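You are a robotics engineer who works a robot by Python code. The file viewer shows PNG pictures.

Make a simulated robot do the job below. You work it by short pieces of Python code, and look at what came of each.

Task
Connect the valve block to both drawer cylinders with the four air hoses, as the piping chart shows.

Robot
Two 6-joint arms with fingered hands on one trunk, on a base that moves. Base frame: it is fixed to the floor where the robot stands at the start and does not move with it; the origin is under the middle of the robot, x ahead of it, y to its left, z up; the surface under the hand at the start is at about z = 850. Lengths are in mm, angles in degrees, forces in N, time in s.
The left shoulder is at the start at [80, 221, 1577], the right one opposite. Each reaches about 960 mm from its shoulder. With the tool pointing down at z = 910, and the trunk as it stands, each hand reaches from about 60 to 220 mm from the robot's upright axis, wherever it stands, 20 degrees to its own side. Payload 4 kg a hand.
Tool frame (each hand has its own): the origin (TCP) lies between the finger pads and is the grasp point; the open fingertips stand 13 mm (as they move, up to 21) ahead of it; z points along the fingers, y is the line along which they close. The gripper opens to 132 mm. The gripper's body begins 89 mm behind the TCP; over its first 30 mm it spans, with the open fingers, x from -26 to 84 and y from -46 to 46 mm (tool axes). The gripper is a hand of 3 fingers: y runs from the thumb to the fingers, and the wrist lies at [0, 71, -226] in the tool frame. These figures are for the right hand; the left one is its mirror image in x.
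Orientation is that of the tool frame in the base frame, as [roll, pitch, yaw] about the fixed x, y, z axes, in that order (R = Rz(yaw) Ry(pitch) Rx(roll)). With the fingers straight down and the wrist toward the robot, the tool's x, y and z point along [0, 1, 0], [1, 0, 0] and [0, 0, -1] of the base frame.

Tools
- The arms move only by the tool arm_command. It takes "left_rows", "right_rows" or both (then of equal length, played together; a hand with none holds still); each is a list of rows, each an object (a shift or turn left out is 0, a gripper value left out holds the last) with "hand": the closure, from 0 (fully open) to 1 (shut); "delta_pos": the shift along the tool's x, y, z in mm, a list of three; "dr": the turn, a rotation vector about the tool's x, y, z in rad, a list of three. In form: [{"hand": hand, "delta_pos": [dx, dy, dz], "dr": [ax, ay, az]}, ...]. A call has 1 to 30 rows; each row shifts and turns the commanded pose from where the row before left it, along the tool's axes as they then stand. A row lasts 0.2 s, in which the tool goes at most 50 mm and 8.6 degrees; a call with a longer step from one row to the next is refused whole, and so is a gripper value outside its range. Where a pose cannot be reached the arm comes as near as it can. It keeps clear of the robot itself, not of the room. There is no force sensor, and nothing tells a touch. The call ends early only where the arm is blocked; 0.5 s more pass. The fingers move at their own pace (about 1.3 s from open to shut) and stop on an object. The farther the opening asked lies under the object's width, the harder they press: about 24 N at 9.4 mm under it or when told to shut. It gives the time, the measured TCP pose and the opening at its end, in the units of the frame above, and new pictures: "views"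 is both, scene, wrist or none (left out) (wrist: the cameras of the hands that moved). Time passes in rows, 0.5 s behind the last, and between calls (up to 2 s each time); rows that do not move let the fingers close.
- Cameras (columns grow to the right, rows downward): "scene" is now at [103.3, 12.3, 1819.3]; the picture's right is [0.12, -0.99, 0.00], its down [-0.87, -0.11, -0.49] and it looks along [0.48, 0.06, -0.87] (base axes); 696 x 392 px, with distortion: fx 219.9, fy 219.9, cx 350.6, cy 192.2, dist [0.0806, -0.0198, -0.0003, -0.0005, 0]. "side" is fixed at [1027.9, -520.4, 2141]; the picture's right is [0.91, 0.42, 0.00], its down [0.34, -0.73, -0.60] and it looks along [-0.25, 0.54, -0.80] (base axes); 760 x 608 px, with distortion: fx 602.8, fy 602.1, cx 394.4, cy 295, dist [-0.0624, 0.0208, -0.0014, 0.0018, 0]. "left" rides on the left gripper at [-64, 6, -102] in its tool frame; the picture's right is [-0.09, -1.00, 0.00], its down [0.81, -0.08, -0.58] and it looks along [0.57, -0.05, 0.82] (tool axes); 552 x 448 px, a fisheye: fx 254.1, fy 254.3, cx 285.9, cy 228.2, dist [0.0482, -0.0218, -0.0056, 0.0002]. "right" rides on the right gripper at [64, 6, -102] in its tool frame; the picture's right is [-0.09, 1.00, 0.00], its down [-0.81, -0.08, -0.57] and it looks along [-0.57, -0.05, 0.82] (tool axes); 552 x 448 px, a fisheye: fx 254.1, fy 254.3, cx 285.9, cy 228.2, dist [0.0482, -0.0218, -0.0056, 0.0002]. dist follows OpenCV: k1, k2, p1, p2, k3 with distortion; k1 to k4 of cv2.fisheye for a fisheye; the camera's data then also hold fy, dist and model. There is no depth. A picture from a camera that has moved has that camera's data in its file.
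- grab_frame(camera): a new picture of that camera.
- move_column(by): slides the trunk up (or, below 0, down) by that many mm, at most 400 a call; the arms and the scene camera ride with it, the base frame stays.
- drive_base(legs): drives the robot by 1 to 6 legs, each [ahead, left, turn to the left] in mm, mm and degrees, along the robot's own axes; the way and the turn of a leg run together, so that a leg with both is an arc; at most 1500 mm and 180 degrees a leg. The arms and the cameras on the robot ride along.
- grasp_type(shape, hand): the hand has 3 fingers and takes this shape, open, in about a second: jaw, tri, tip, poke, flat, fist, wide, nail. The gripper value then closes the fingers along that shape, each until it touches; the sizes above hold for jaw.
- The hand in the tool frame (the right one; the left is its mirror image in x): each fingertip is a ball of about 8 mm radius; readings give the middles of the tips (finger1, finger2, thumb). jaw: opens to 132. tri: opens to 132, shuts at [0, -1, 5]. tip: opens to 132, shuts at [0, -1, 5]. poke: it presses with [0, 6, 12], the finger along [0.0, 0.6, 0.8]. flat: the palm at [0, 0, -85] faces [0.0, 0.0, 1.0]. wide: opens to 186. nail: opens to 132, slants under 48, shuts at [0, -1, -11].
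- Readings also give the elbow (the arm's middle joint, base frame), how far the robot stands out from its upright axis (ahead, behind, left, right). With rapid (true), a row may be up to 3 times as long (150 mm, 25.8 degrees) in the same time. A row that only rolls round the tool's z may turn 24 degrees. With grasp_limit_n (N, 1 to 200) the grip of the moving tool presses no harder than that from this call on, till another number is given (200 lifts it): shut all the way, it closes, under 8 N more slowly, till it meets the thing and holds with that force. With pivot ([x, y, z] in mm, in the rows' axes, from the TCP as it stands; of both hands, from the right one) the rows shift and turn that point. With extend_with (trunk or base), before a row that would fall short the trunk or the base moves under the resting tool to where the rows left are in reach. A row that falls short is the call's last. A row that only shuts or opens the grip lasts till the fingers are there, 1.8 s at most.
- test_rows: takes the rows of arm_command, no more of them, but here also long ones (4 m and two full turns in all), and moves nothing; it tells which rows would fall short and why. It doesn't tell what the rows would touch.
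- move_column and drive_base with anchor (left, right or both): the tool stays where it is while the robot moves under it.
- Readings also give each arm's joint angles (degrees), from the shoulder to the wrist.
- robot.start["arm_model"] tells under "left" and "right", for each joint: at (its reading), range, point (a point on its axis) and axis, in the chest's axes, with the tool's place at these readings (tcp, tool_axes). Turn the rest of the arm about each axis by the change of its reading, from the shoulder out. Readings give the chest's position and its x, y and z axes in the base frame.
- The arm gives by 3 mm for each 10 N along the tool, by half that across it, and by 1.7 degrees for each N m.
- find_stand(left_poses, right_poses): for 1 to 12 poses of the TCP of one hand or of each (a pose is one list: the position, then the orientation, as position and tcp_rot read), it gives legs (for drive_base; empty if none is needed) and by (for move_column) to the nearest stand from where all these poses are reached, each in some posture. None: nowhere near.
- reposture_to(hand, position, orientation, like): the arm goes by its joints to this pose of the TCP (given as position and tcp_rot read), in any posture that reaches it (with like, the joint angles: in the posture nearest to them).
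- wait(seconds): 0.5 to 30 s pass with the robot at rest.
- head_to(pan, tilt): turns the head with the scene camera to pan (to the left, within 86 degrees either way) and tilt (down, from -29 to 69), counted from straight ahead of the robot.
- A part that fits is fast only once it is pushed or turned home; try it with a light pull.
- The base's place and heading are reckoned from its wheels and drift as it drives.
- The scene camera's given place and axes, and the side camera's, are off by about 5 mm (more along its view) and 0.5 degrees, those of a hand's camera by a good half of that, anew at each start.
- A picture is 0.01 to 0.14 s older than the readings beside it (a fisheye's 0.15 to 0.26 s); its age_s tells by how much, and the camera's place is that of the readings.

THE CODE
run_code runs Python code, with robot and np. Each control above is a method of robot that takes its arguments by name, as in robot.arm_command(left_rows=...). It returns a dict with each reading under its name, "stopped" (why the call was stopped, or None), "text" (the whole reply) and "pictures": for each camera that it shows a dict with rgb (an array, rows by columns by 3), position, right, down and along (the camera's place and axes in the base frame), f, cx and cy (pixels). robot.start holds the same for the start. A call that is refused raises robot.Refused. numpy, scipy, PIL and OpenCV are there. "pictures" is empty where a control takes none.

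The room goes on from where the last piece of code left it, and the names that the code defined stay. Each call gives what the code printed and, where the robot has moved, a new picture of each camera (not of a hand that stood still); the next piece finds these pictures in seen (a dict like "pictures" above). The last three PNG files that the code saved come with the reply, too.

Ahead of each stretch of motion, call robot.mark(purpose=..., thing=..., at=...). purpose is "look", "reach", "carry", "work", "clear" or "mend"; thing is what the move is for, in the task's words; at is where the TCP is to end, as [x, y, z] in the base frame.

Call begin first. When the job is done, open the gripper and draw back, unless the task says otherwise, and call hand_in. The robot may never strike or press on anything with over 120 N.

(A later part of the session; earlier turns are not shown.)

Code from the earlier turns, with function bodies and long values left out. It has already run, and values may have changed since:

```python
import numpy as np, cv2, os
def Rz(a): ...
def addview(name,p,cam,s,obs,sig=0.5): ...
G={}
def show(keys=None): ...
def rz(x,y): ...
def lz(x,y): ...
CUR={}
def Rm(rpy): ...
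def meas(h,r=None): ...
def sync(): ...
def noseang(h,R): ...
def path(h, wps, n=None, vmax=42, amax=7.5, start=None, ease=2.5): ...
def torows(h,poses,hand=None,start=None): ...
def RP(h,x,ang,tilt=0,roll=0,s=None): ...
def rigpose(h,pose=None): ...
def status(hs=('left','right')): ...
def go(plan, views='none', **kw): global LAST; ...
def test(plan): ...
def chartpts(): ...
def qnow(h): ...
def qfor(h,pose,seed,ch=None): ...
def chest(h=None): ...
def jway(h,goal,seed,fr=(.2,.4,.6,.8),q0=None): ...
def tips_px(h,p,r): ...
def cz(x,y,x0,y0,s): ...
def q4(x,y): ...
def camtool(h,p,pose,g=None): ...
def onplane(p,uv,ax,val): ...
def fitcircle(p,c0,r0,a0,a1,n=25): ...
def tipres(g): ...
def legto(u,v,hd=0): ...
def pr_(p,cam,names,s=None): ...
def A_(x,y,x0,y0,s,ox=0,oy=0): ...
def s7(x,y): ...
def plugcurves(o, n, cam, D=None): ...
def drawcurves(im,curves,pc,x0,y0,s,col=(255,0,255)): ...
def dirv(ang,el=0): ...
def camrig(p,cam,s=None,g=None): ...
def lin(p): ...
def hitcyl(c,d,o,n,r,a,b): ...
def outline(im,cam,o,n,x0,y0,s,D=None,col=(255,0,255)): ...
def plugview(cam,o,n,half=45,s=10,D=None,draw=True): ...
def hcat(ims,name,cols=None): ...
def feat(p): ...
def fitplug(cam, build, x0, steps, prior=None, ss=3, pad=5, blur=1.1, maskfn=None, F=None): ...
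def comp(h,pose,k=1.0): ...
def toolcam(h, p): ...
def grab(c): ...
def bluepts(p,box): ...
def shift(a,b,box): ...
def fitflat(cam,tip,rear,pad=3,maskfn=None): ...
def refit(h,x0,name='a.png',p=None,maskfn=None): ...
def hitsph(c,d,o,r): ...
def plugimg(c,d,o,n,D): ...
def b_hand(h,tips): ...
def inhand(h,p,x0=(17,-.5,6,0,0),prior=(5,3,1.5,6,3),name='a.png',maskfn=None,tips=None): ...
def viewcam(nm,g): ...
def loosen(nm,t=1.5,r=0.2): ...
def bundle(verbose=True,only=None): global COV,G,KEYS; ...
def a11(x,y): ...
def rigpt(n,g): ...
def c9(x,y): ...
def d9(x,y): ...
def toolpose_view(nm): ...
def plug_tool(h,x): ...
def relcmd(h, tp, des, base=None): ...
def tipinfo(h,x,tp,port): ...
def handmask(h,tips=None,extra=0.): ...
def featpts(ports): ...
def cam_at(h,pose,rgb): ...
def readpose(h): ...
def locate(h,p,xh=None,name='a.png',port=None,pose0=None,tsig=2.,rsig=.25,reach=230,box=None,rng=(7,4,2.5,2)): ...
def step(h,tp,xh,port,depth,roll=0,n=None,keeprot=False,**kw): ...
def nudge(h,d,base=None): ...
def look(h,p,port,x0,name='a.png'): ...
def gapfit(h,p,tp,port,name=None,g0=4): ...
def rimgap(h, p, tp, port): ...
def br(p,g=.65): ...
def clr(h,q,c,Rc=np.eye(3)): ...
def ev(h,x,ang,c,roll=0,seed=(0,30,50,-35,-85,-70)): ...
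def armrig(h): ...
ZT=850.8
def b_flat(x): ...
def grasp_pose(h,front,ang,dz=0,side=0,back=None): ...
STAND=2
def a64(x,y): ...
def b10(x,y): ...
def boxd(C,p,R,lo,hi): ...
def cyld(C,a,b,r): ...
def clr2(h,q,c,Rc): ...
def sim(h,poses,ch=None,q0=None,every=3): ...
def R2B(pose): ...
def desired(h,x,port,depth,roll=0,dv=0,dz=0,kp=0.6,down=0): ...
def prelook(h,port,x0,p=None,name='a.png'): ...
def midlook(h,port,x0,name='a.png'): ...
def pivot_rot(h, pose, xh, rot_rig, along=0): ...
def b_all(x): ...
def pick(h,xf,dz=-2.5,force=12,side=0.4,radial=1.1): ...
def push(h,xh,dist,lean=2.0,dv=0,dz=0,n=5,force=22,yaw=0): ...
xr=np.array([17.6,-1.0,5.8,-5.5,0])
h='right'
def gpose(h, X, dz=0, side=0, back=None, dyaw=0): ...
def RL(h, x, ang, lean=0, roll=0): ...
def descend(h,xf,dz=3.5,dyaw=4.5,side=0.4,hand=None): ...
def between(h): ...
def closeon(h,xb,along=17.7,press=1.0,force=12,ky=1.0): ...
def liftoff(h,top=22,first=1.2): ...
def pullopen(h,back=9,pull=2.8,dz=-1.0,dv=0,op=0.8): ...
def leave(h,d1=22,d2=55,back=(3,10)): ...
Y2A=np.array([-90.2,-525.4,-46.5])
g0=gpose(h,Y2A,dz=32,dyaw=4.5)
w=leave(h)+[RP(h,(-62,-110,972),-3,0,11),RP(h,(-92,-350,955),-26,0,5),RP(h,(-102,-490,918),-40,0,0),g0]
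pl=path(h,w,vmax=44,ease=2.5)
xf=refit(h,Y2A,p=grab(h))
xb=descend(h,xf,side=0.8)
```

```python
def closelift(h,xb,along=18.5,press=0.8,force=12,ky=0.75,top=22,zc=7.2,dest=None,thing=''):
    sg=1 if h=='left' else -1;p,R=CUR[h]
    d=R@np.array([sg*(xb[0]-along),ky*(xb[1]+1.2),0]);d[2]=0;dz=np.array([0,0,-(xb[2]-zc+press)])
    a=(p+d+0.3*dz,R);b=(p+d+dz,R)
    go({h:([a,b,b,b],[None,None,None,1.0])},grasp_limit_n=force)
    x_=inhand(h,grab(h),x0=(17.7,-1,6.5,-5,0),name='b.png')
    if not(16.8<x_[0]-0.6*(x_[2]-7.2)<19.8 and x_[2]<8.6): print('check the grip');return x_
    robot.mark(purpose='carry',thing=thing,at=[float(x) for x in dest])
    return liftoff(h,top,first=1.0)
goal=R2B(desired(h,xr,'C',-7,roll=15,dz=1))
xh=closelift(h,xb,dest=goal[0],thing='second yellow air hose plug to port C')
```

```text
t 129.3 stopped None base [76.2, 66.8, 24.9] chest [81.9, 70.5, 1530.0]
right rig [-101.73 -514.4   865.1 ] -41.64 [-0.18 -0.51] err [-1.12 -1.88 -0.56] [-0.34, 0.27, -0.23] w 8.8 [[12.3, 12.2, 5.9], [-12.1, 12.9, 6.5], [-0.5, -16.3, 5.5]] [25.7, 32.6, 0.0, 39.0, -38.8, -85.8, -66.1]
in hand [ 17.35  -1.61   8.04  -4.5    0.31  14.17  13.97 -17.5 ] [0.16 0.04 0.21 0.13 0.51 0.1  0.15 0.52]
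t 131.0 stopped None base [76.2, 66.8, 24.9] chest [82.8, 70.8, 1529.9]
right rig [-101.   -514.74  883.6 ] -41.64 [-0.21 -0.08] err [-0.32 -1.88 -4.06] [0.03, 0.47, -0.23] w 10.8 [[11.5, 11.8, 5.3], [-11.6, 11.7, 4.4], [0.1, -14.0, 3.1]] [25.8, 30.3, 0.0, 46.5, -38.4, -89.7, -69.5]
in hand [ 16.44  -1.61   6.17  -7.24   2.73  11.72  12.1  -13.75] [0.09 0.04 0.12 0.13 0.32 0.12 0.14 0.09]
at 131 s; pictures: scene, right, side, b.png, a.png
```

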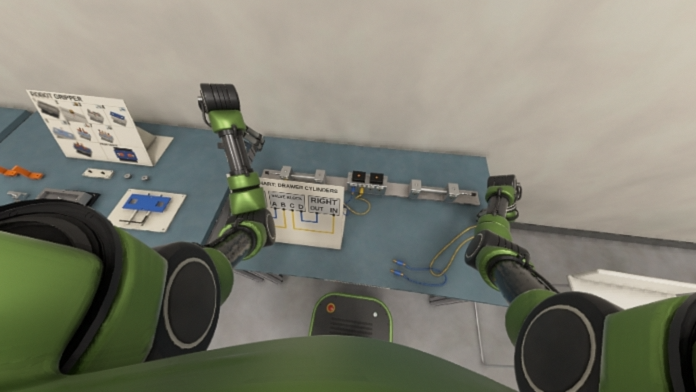

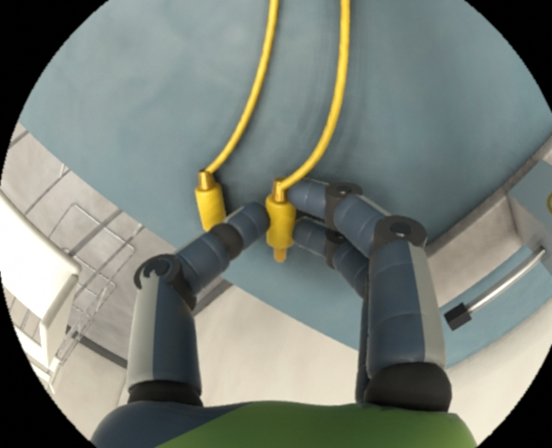

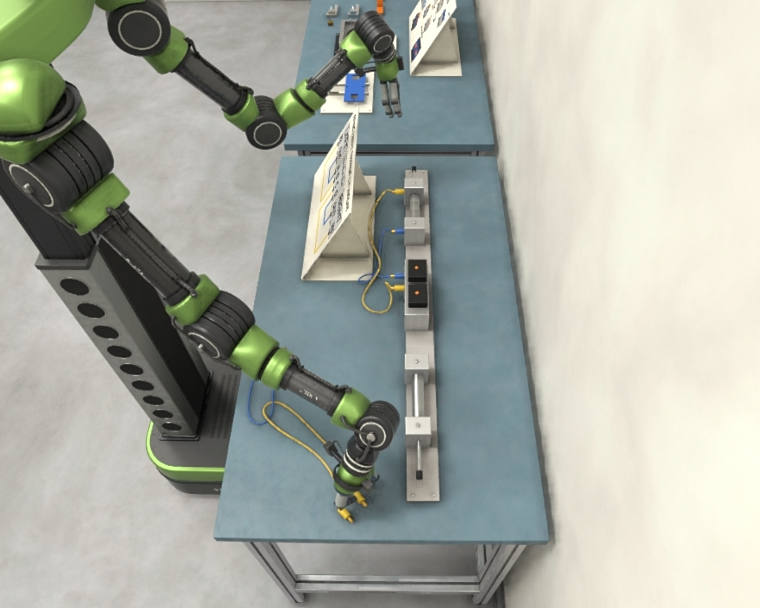

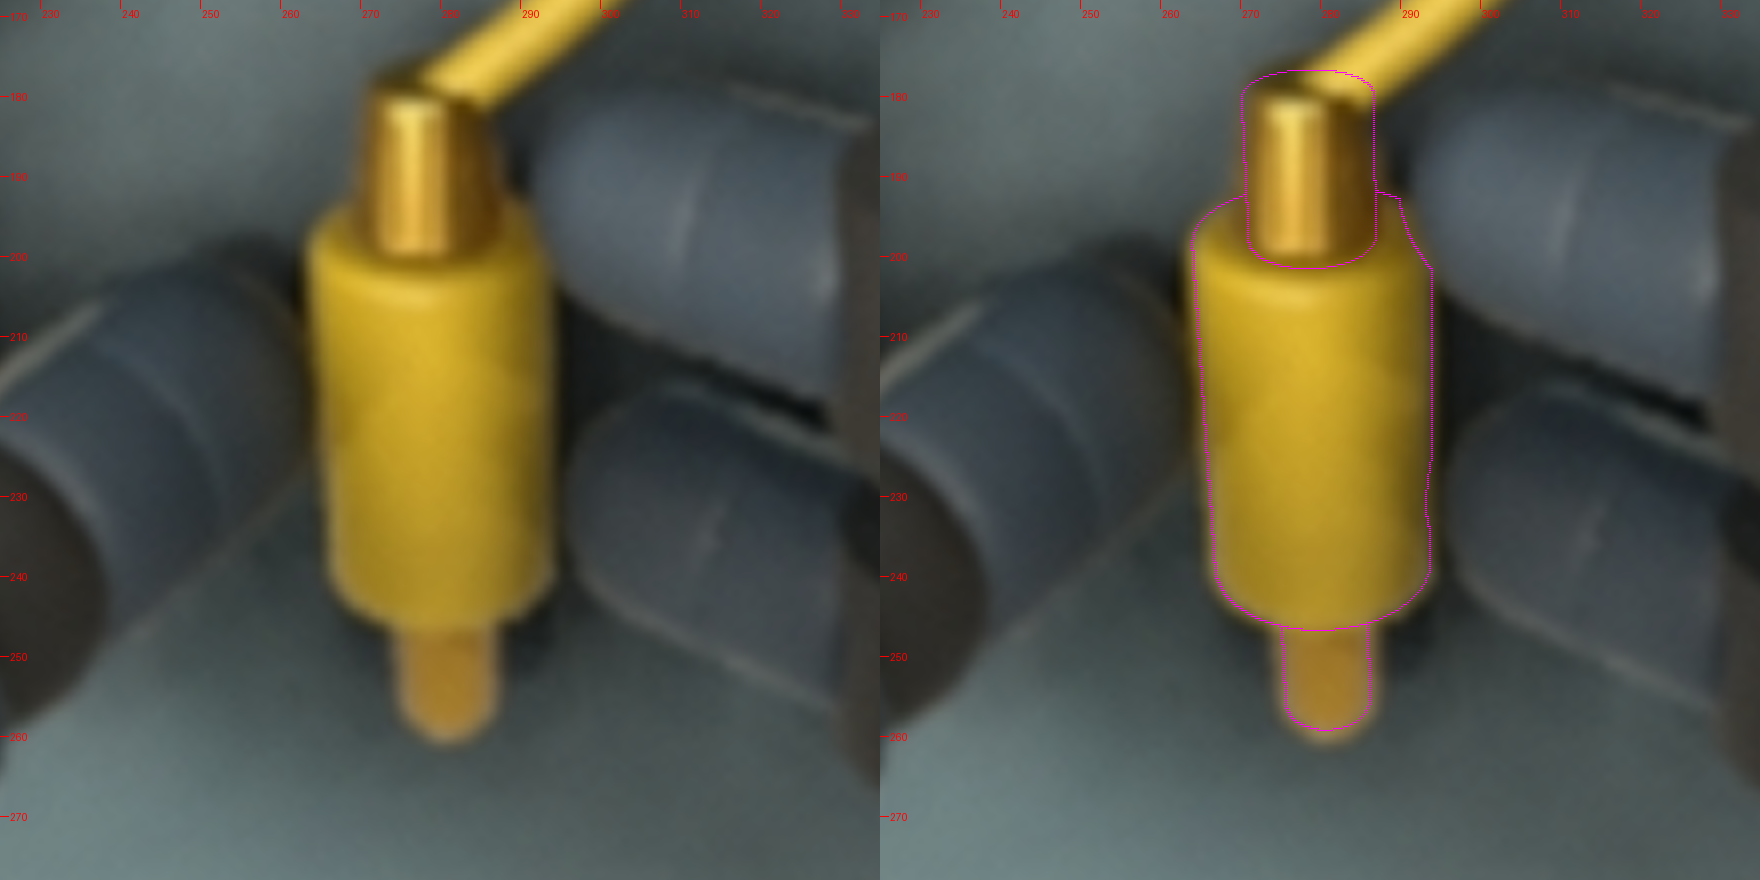

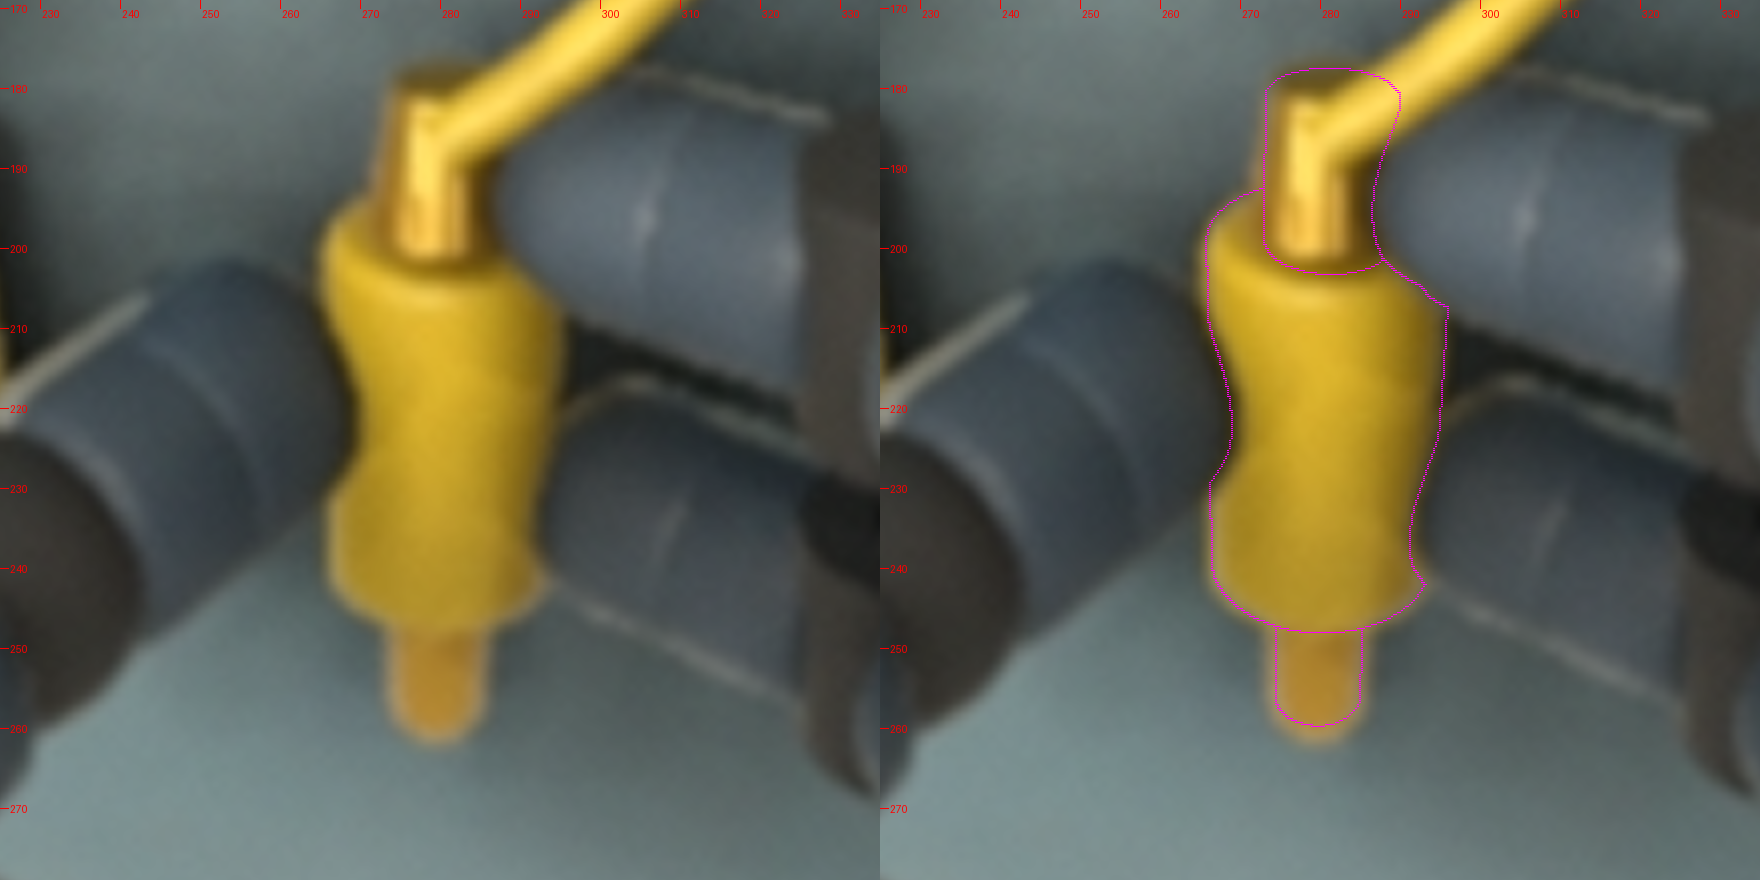

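```python
xh_=np.array(xh);xh_[0]=16.8;xh_[4]=1.0
goal=R2B(desired(h,xh_,'C',-8,roll=15,dz=1));print(rigpose(h,goal))
goal=(goal[0]+Rz(G['a2'])@[0,1.5,2.5],goal[1])   # the arm stands that much off its aim
w=[RP(h,(-104,-495,915),-38,0,1),RP(h,(-105,-350,945),-22,0,6),RP(h,(-90,-150,945),-4,0,12),RP(h,(-62,-42,930),5,0,15),goal]
pl=path(h,w,vmax=36,ease=2.5);print(len(pl));sim(h,pl,every=4)
robot.mark(purpose='carry',thing='second yellow air hose plug to port C',at=[float(x) for x in goal[0]])
go({h:(pl,)},grasp_limit_n=12)
xh,tp=prelook(h,'C',xh_)
```

```text
(array([-38.03, -22.08, 908.5 ]), np.float64(6.84), array([ 0.6 , 14.87]))
17
0 [-101. -508.  897.] [ 25.  28.  53. -38. -92. -72.] err 0.0 chart elb 404
4 [-106. -390.  943.] [  15.   15.   81.  -35. -102.  -84.] err 0.0 chart elb 351
8 [-101. -248.  945.] [  -1.   11.   87.  -31. -104.  -82.] err 0.0 chart wr 256
12 [ -81. -107.  942.] [ -16.   16.   80.  -26. -103.  -78.] err 0.0 chart wr 148
16 [-38. -21. 911.] [-23.  27.  59. -25. -91. -72.] err 0.0 chart wr 81
t 135.2 stopped None base [76.2, 66.8, 24.9] chest [81.6, 72.0, 1529.8]
right rig [-36.72 -19.98 909.4 ] 6.66 [ 0.4  14.88] err [ 0.93  1.1  -1.6 ] [-0.09, 0.24, -0.18] w 11.6 [[11.5, 11.8, 5.3], [-11.6, 11.7, 4.4], [-0.4, -12.4, 2.7]] [-23.0, 26.5, 0.0, 59.1, -24.7, -90.8, -72.3]
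in hand [ 16.58  -1.36   5.78  -7.53  -0.21  12.09  12.65 -12.83] [0.1  0.05 0.13 0.13 0.29 0.09 0.13 0.09]
locate: n 42 med err 0.09 shift [ 0.77  0.56  0.5   0.22 -0.02 -0.04  0.02] sig [0.42 0.15 0.41] {'A': 0, 'B': 0, 'C': 30, 'D': 7, 'Ro.port': 5}
tool [-35.95 -19.42 909.9 ] read [-36.72 -19.98 909.4 ]
tip - port [-6.18  2.55  2.96] plug yaw -0.7 up 0.5 front finger u -17.6
at 135 s; pictures: scene, right, side, a.png
```

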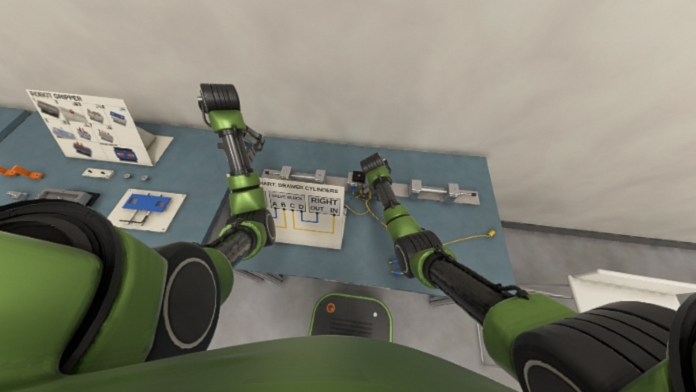

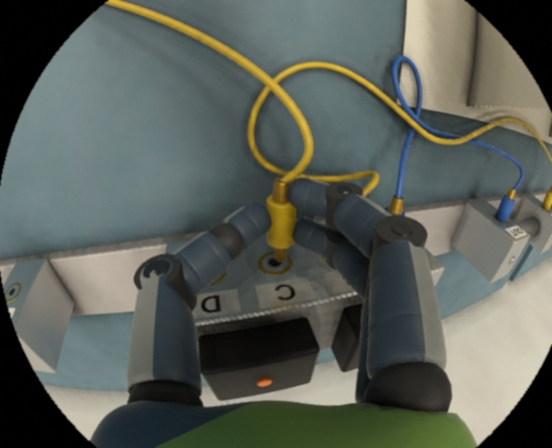

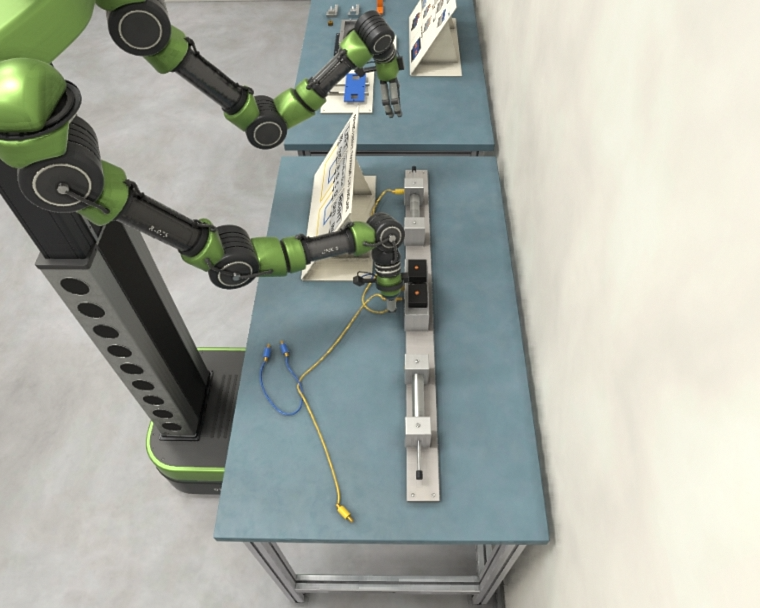

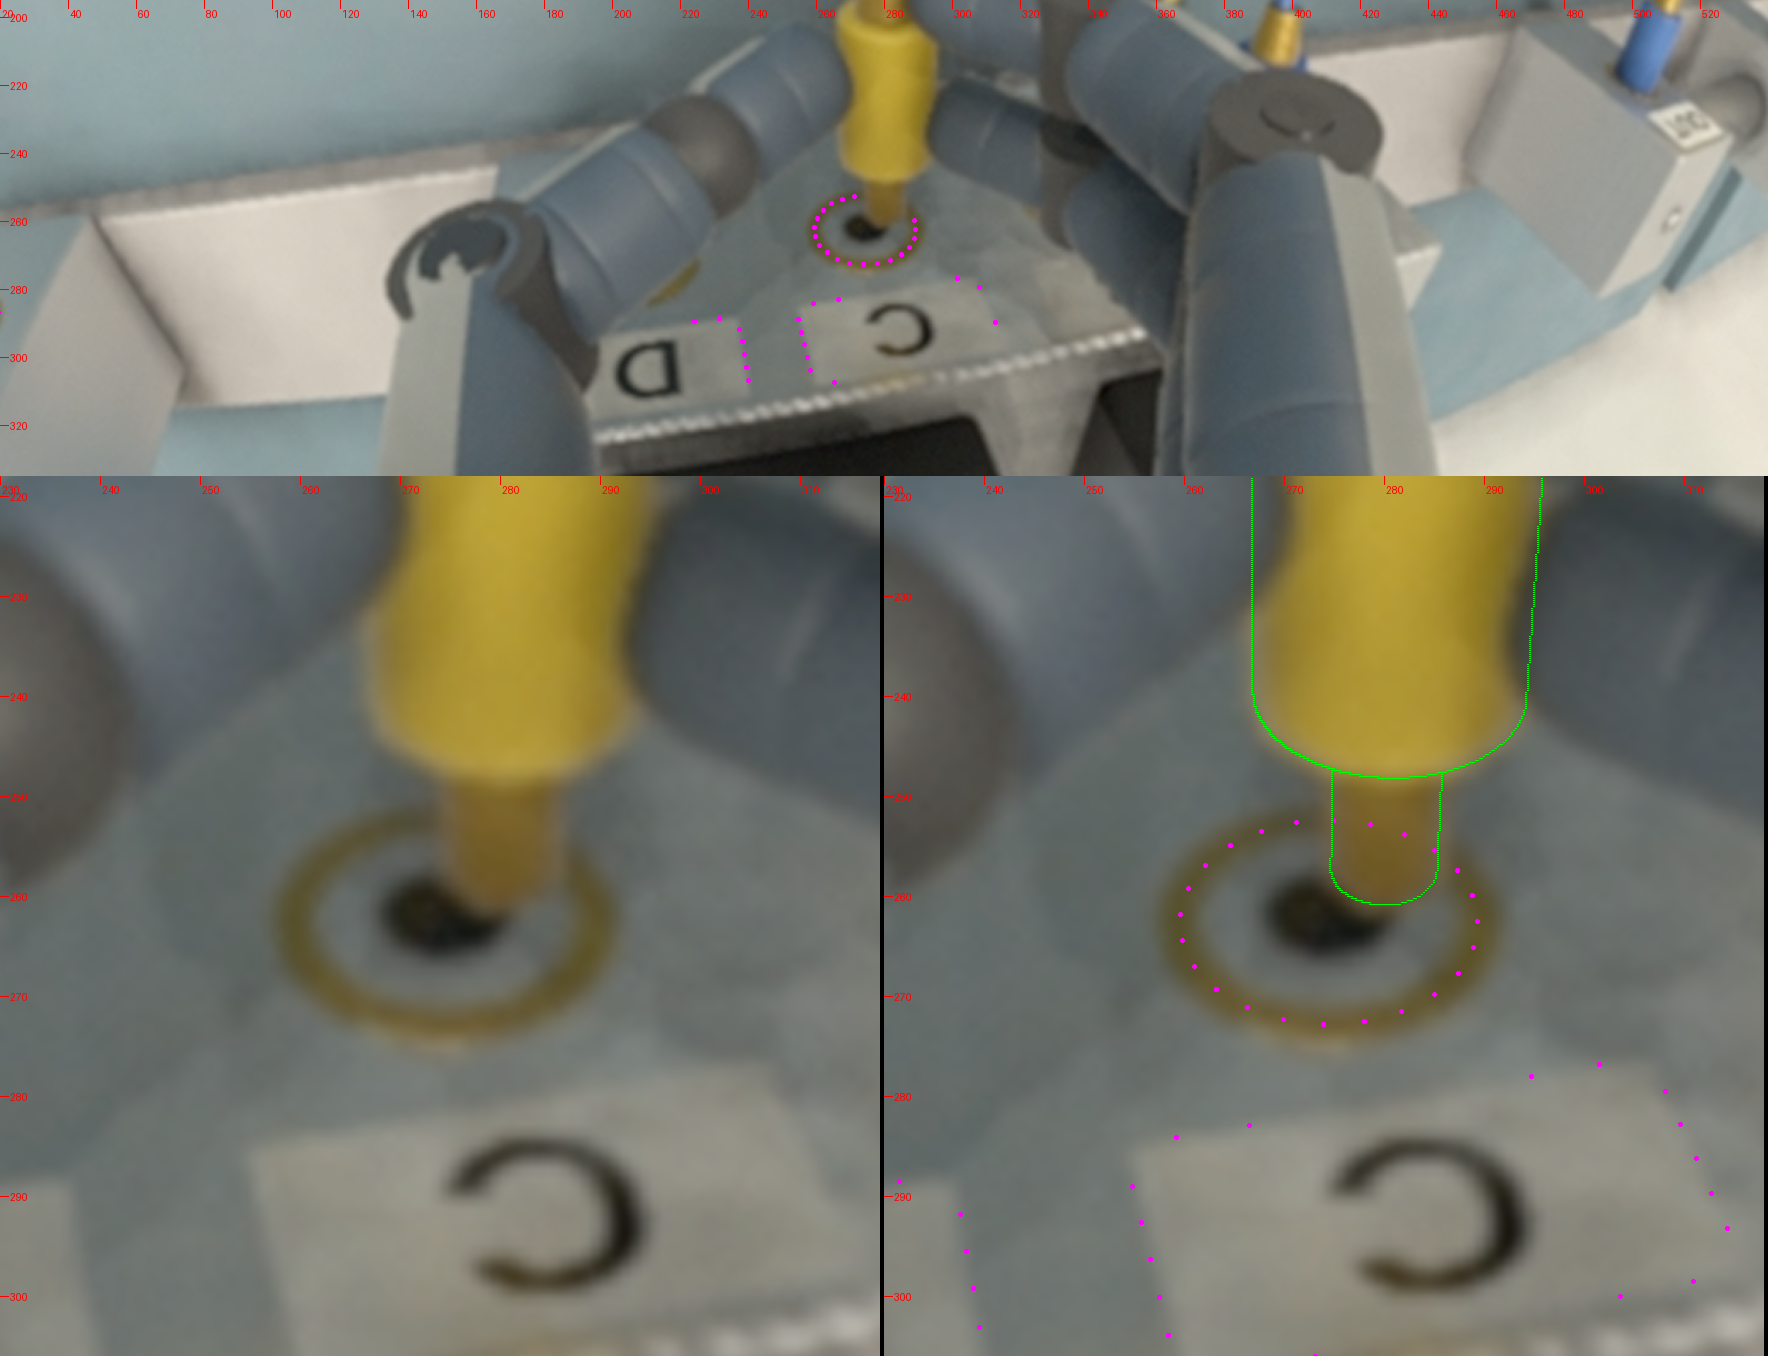

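```python
robot.mark(purpose='work',thing='push the yellow plug into port C',at=[float(x) for x in R2B(desired(h,xh,'C',13,roll=15))[0]])
c1=relcmd(h,tp,desired(h,xh,'C',-2.2,roll=15,dz=0.7))
go({h:(path(h,[c1],n=2,ease=1),)})
xh,tp=prelook(h,'C',xh)
```

```text
t 136.0 stopped None base [76.2, 66.8, 24.9] chest [81.8, 72.1, 1529.8]
right rig [-34.4  -23.05 907.7 ] 7.26 [-0.23 14.82] err [-0.55  0.19 -1.25] [0.06, 0.43, -0.26] w 11.5 [[11.5, 11.8, 5.3], [-11.6, 11.7, 4.4], [-0.4, -12.4, 2.7]] [-22.6, 27.5, 0.0, 57.2, -24.6, -89.9, -73.1]
in hand [ 17.03  -1.28   6.02  -7.2   -0.23  12.36  12.82 -12.87] [0.09 0.05 0.11 0.13 0.27 0.07 0.12 0.08]
locate: n 45 med err 0.12 shift [ 1.53  0.81 -0.51  0.08  0.02 -0.03  0.01] sig [0.37 0.17 0.34] {'A': 0, 'B': 0, 'C': 34, 'D': 9, 'Ro.port': 2}
tool [-32.88 -22.24 907.19] read [-34.4  -23.05 907.7 ]
tip - port [-2.74  0.29 -0.2 ] plug yaw 0.2 up 0.0 front finger u -14.7
at 136 s; pictures: scene, right, side, a.png
```

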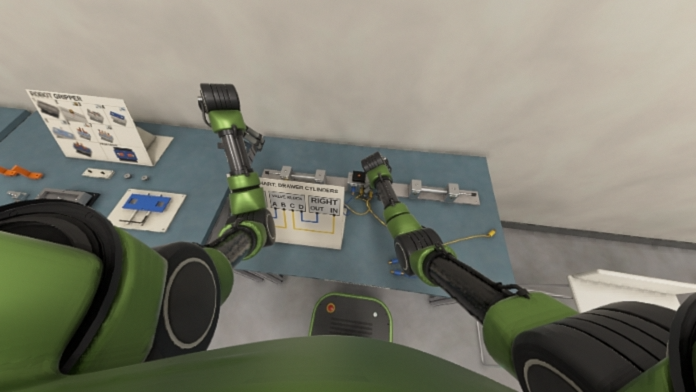

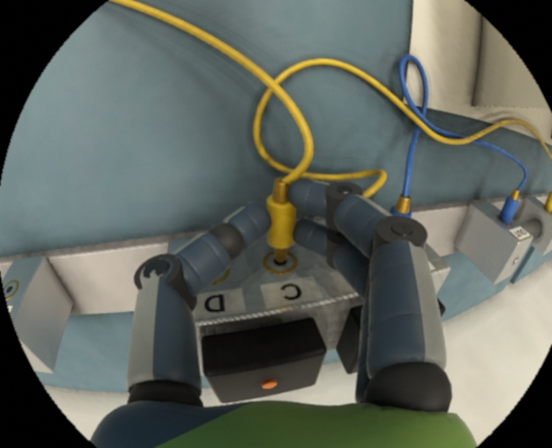

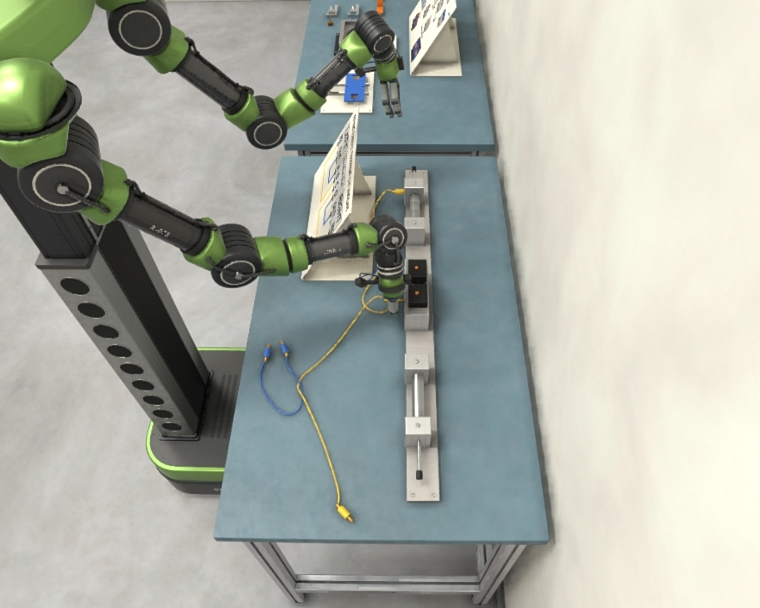

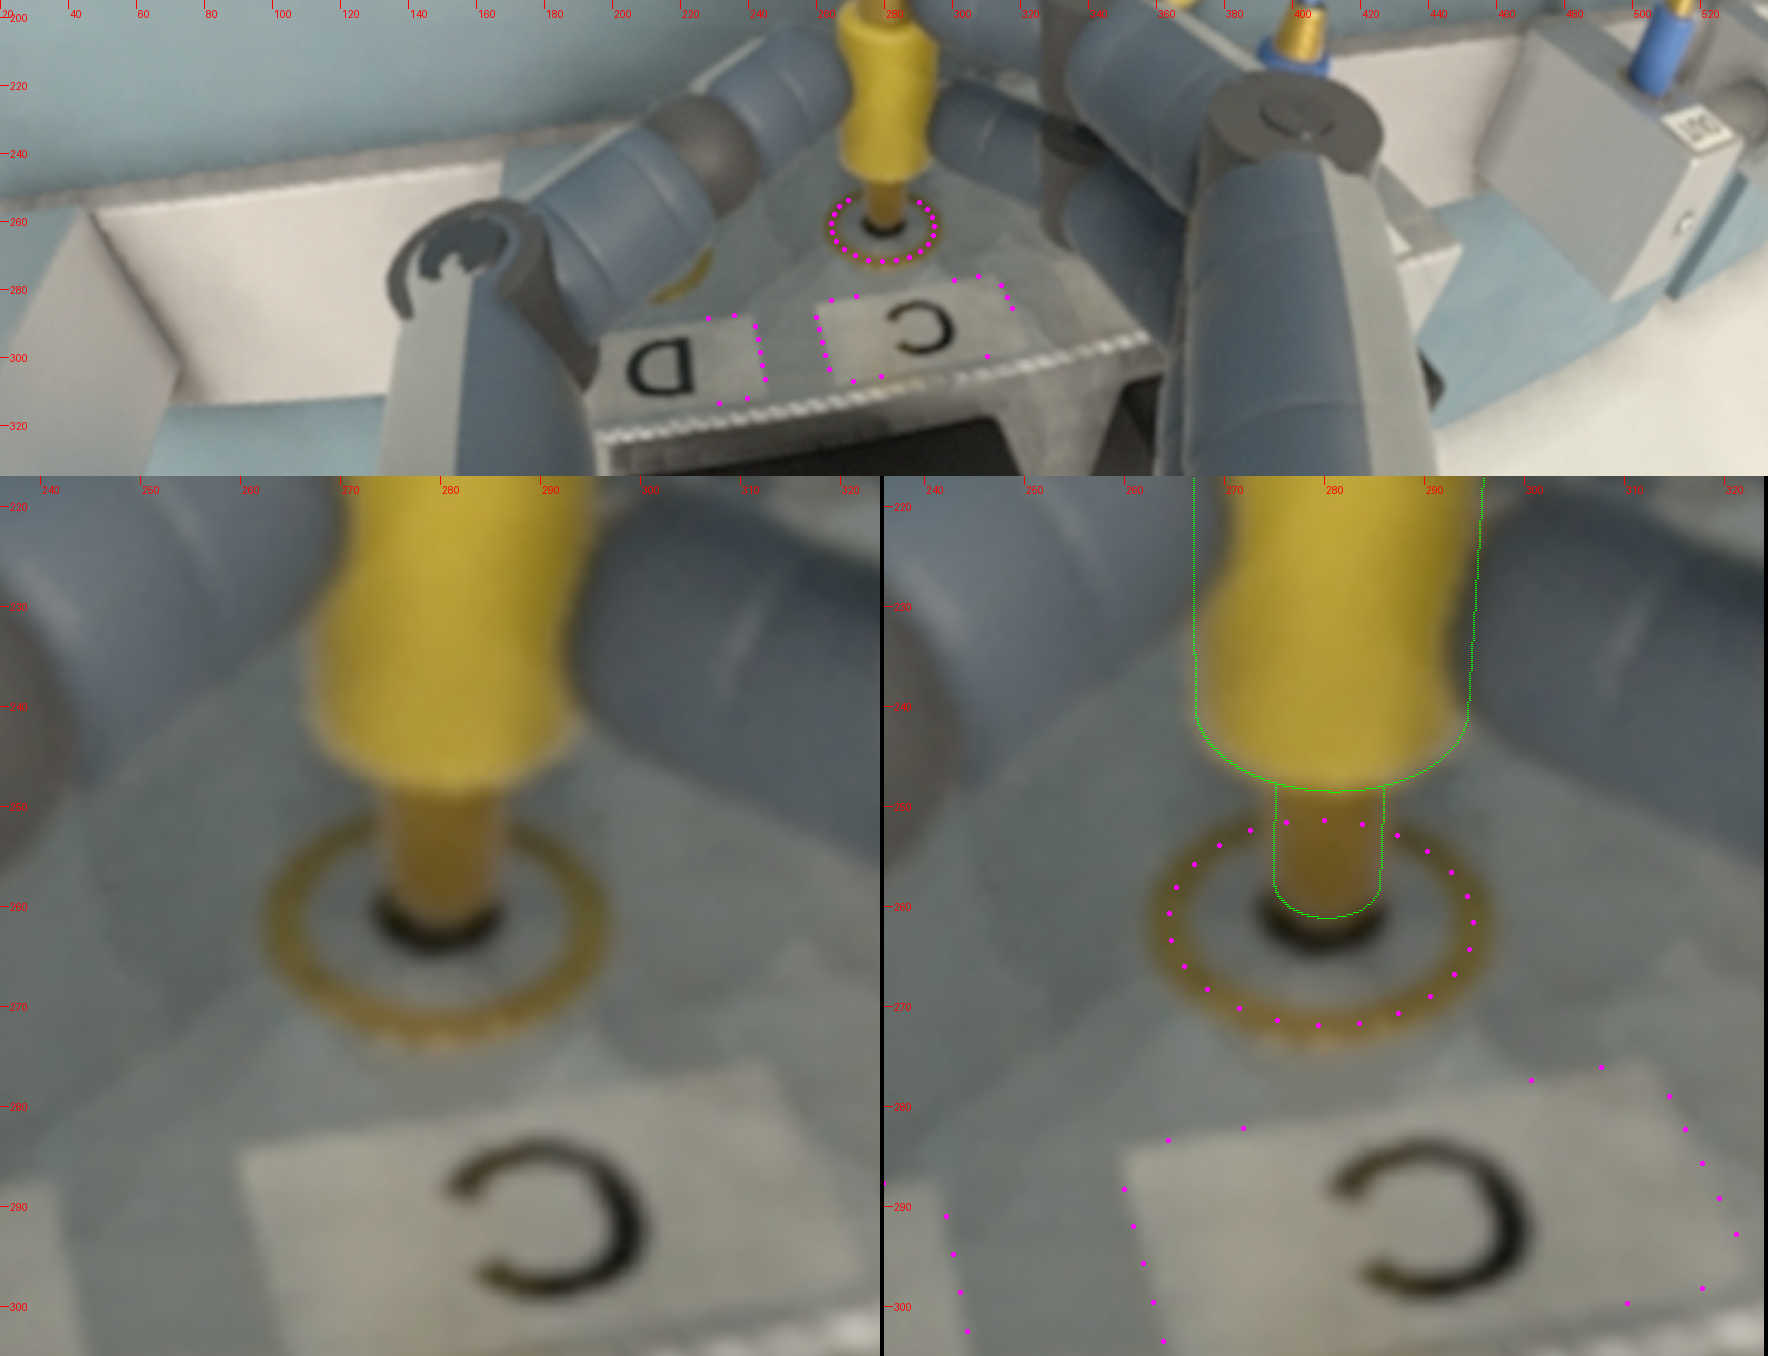

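```python
go({h:([nudge(h,(2.7,-0.2,0.3)),nudge(h,(5.5,-0.2,0.5)),nudge(h,(8,-0.2,0.6))],)})
xh,tp=midlook(h,'C',xh)
```

```text
t 137.2 stopped None base [76.1, 66.8, 24.9] chest [82.8, 71.7, 1530.2]
right rig [-26.61 -23.4  907.1 ] 7.26 [-0.49 14.59] err [-0.67 -0.03 -2.45] [-0.27, 0.57, -0.27] w 11.7 [[11.5, 11.8, 5.3], [-12.3, 12.9, 4.7], [-0.4, -12.4, 2.7]] [-22.2, 29.2, 0.0, 54.2, -24.6, -88.9, -73.0]
in hand [ 16.86  -1.2    5.78  -7.09  -0.07  12.39  12.7  -12.65] [0.08 0.07 0.1  0.19 0.25 0.08 0.13 0.08]
locate: n 33 med err 0.14 shift [ 0.55  0.71 -0.17  0.26  0.03 -0.12 -0.01] sig [0.5  0.14 0.5 ] {'A': 3, 'B': 0, 'C': 27, 'D': 3, 'Ro.port': 0}
tool [-26.06 -22.68 906.93] read [-26.61 -23.4  907.1 ] rim 3.1
tip - port [ 3.86 -0.18 -0.4 ] plug yaw 0.3 up -0.4 front finger u -7.9
at 137 s; pictures: scene, right, side, a.png
```

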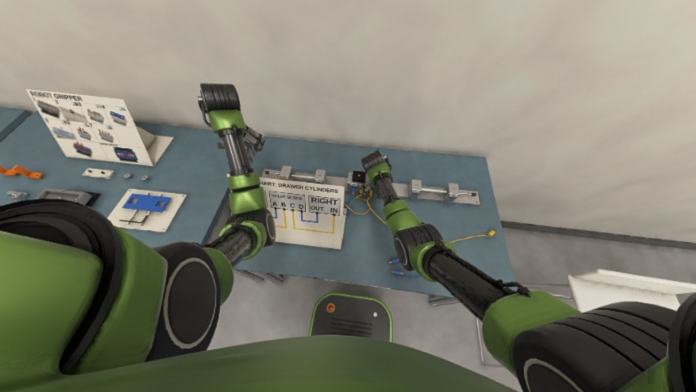

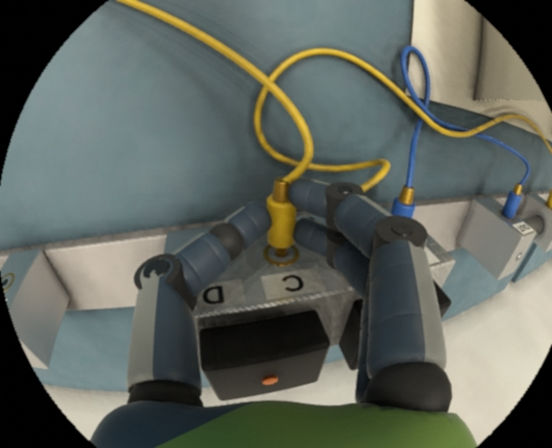

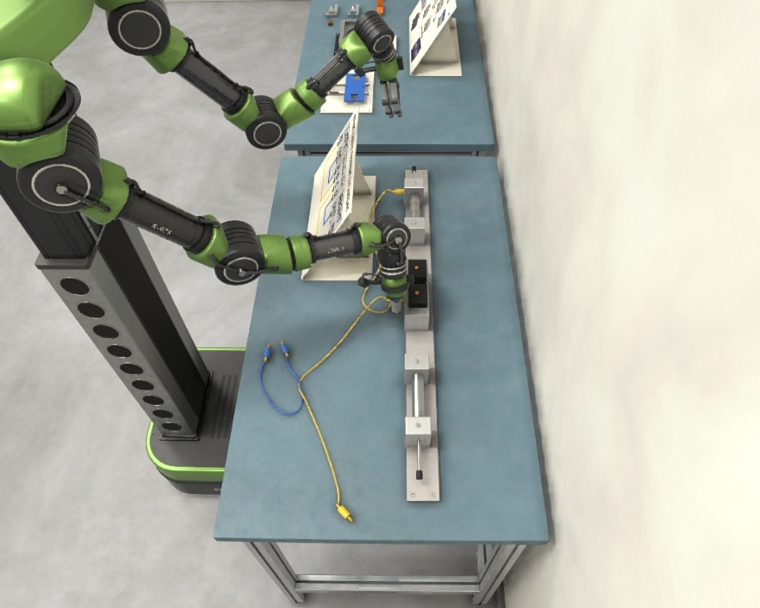

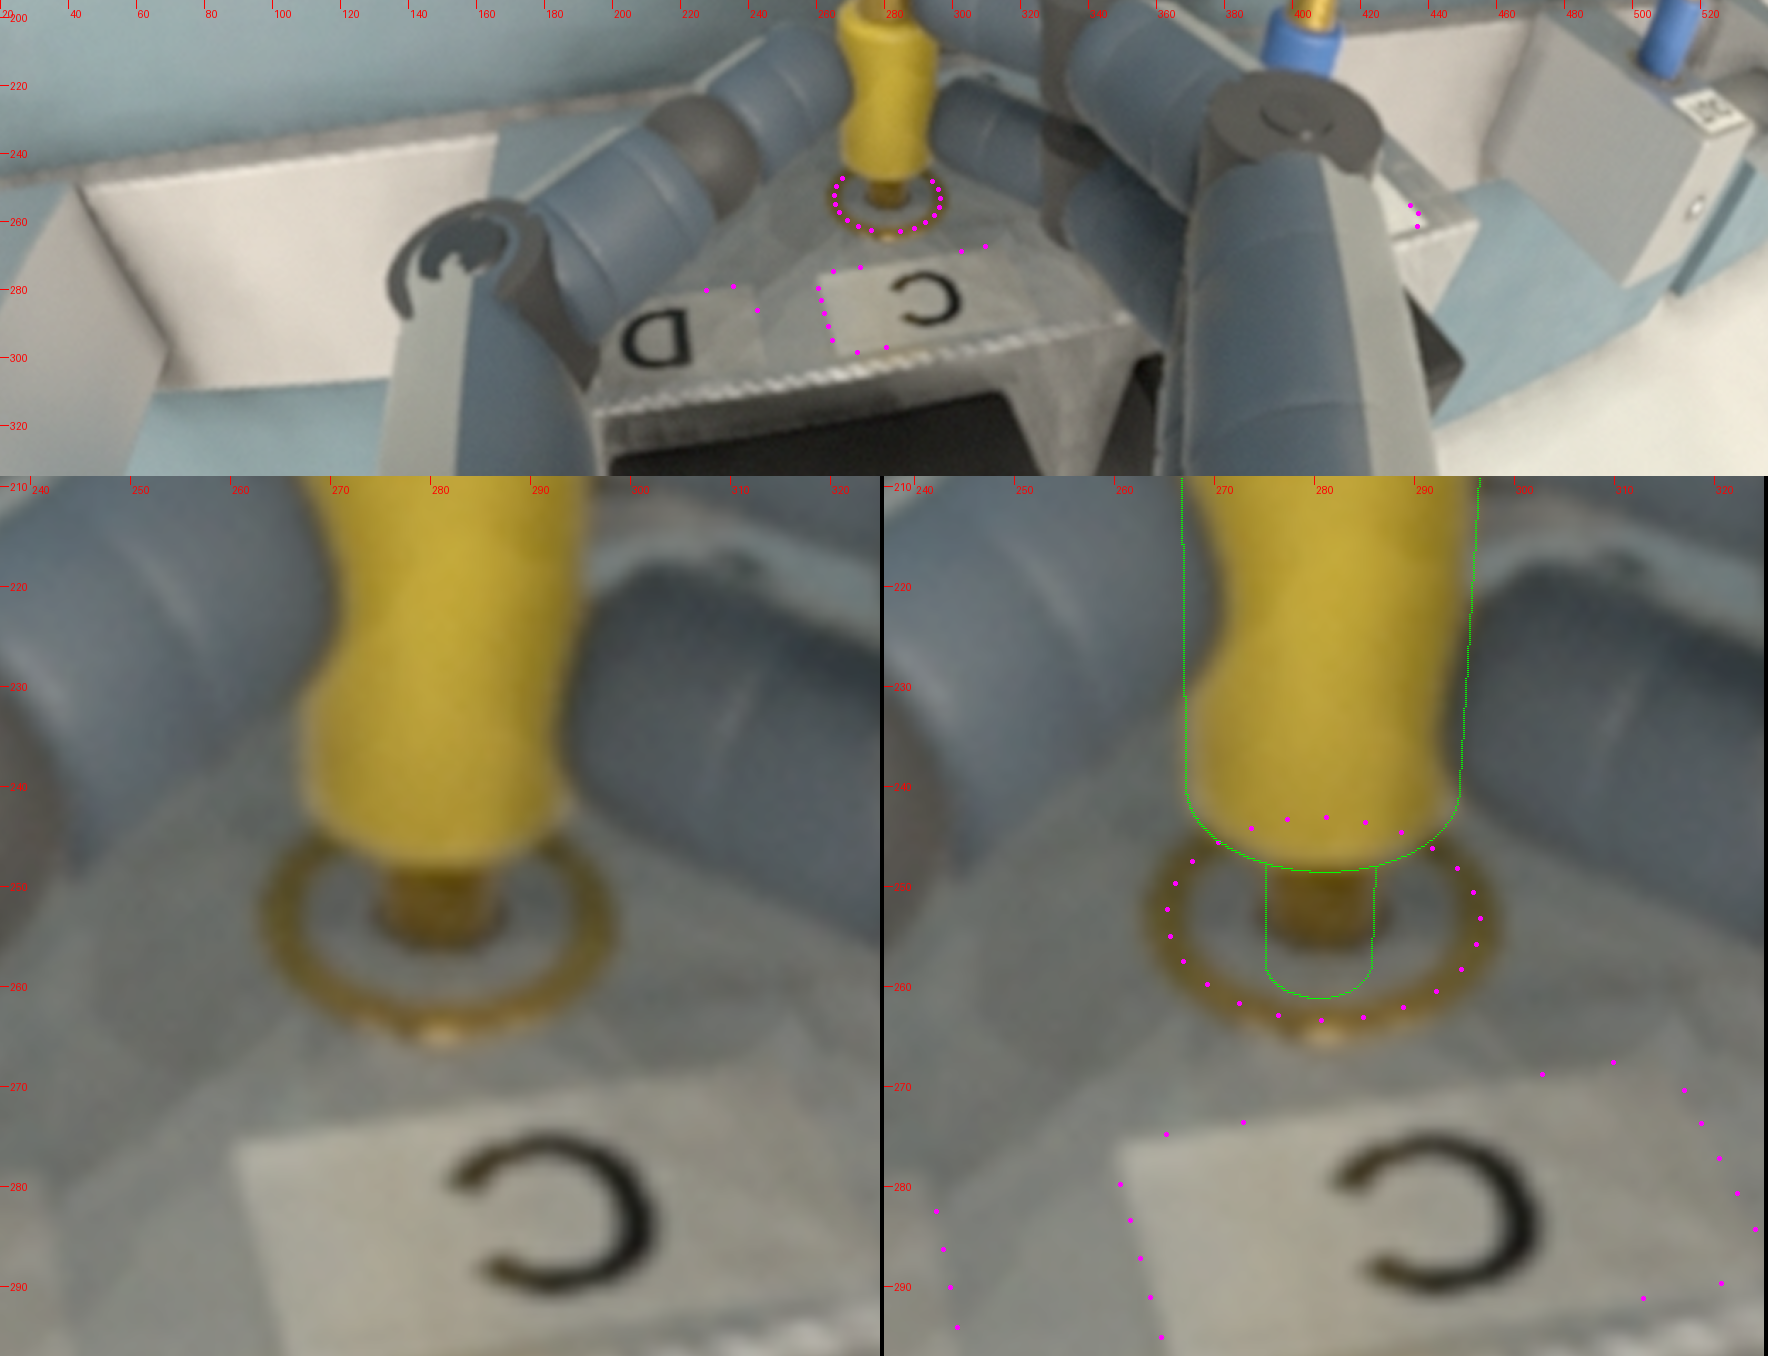

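```python
push(h,xh,16,lean=1.2,dv=0,dz=0.2)
xh2,tp=midlook(h,'C',xh)
```

```text
t 138.7 stopped None base [76.0, 66.8, 24.9] chest [79.8, 71.0, 1528.9]
right rig [-16.06 -23.04 905.9 ] 7.46 [ 0.33 14.61] err [-5.66 -1.98 -3.5 ] [-0.38, 0.85, -0.07] w 11.7 [[11.7, 13.2, 4.7], [-12.3, 12.9, 4.7], [-0.1, -11.2, 1.4]] [-21.9, 31.1, 0.0, 50.6, -25.1, -86.7, -72.4]
in hand [ 16.68  -1.25   5.73  -8.84  -0.32  12.78  13.   -10.83] [0.08 0.08 0.1  0.21 0.24 0.07 0.13 0.07]
locate: n 22 med err 0.16 shift [-1.16 -0.11 -0.25  0.02  0.05 -0.04  0.  ] sig [0.44 0.17 0.42] {'A': 7, 'B': 0, 'C': 14, 'D': 1, 'Ro.port': 0}
tool [-17.23 -23.16 905.65] read [-16.06 -23.04 905.9 ] rim 5.2
tip - port [12.6  -1.02 -1.23] plug yaw -1.2 up 0.3 front finger u 0.9
at 139 s; pictures: scene, right, side, a.png
```

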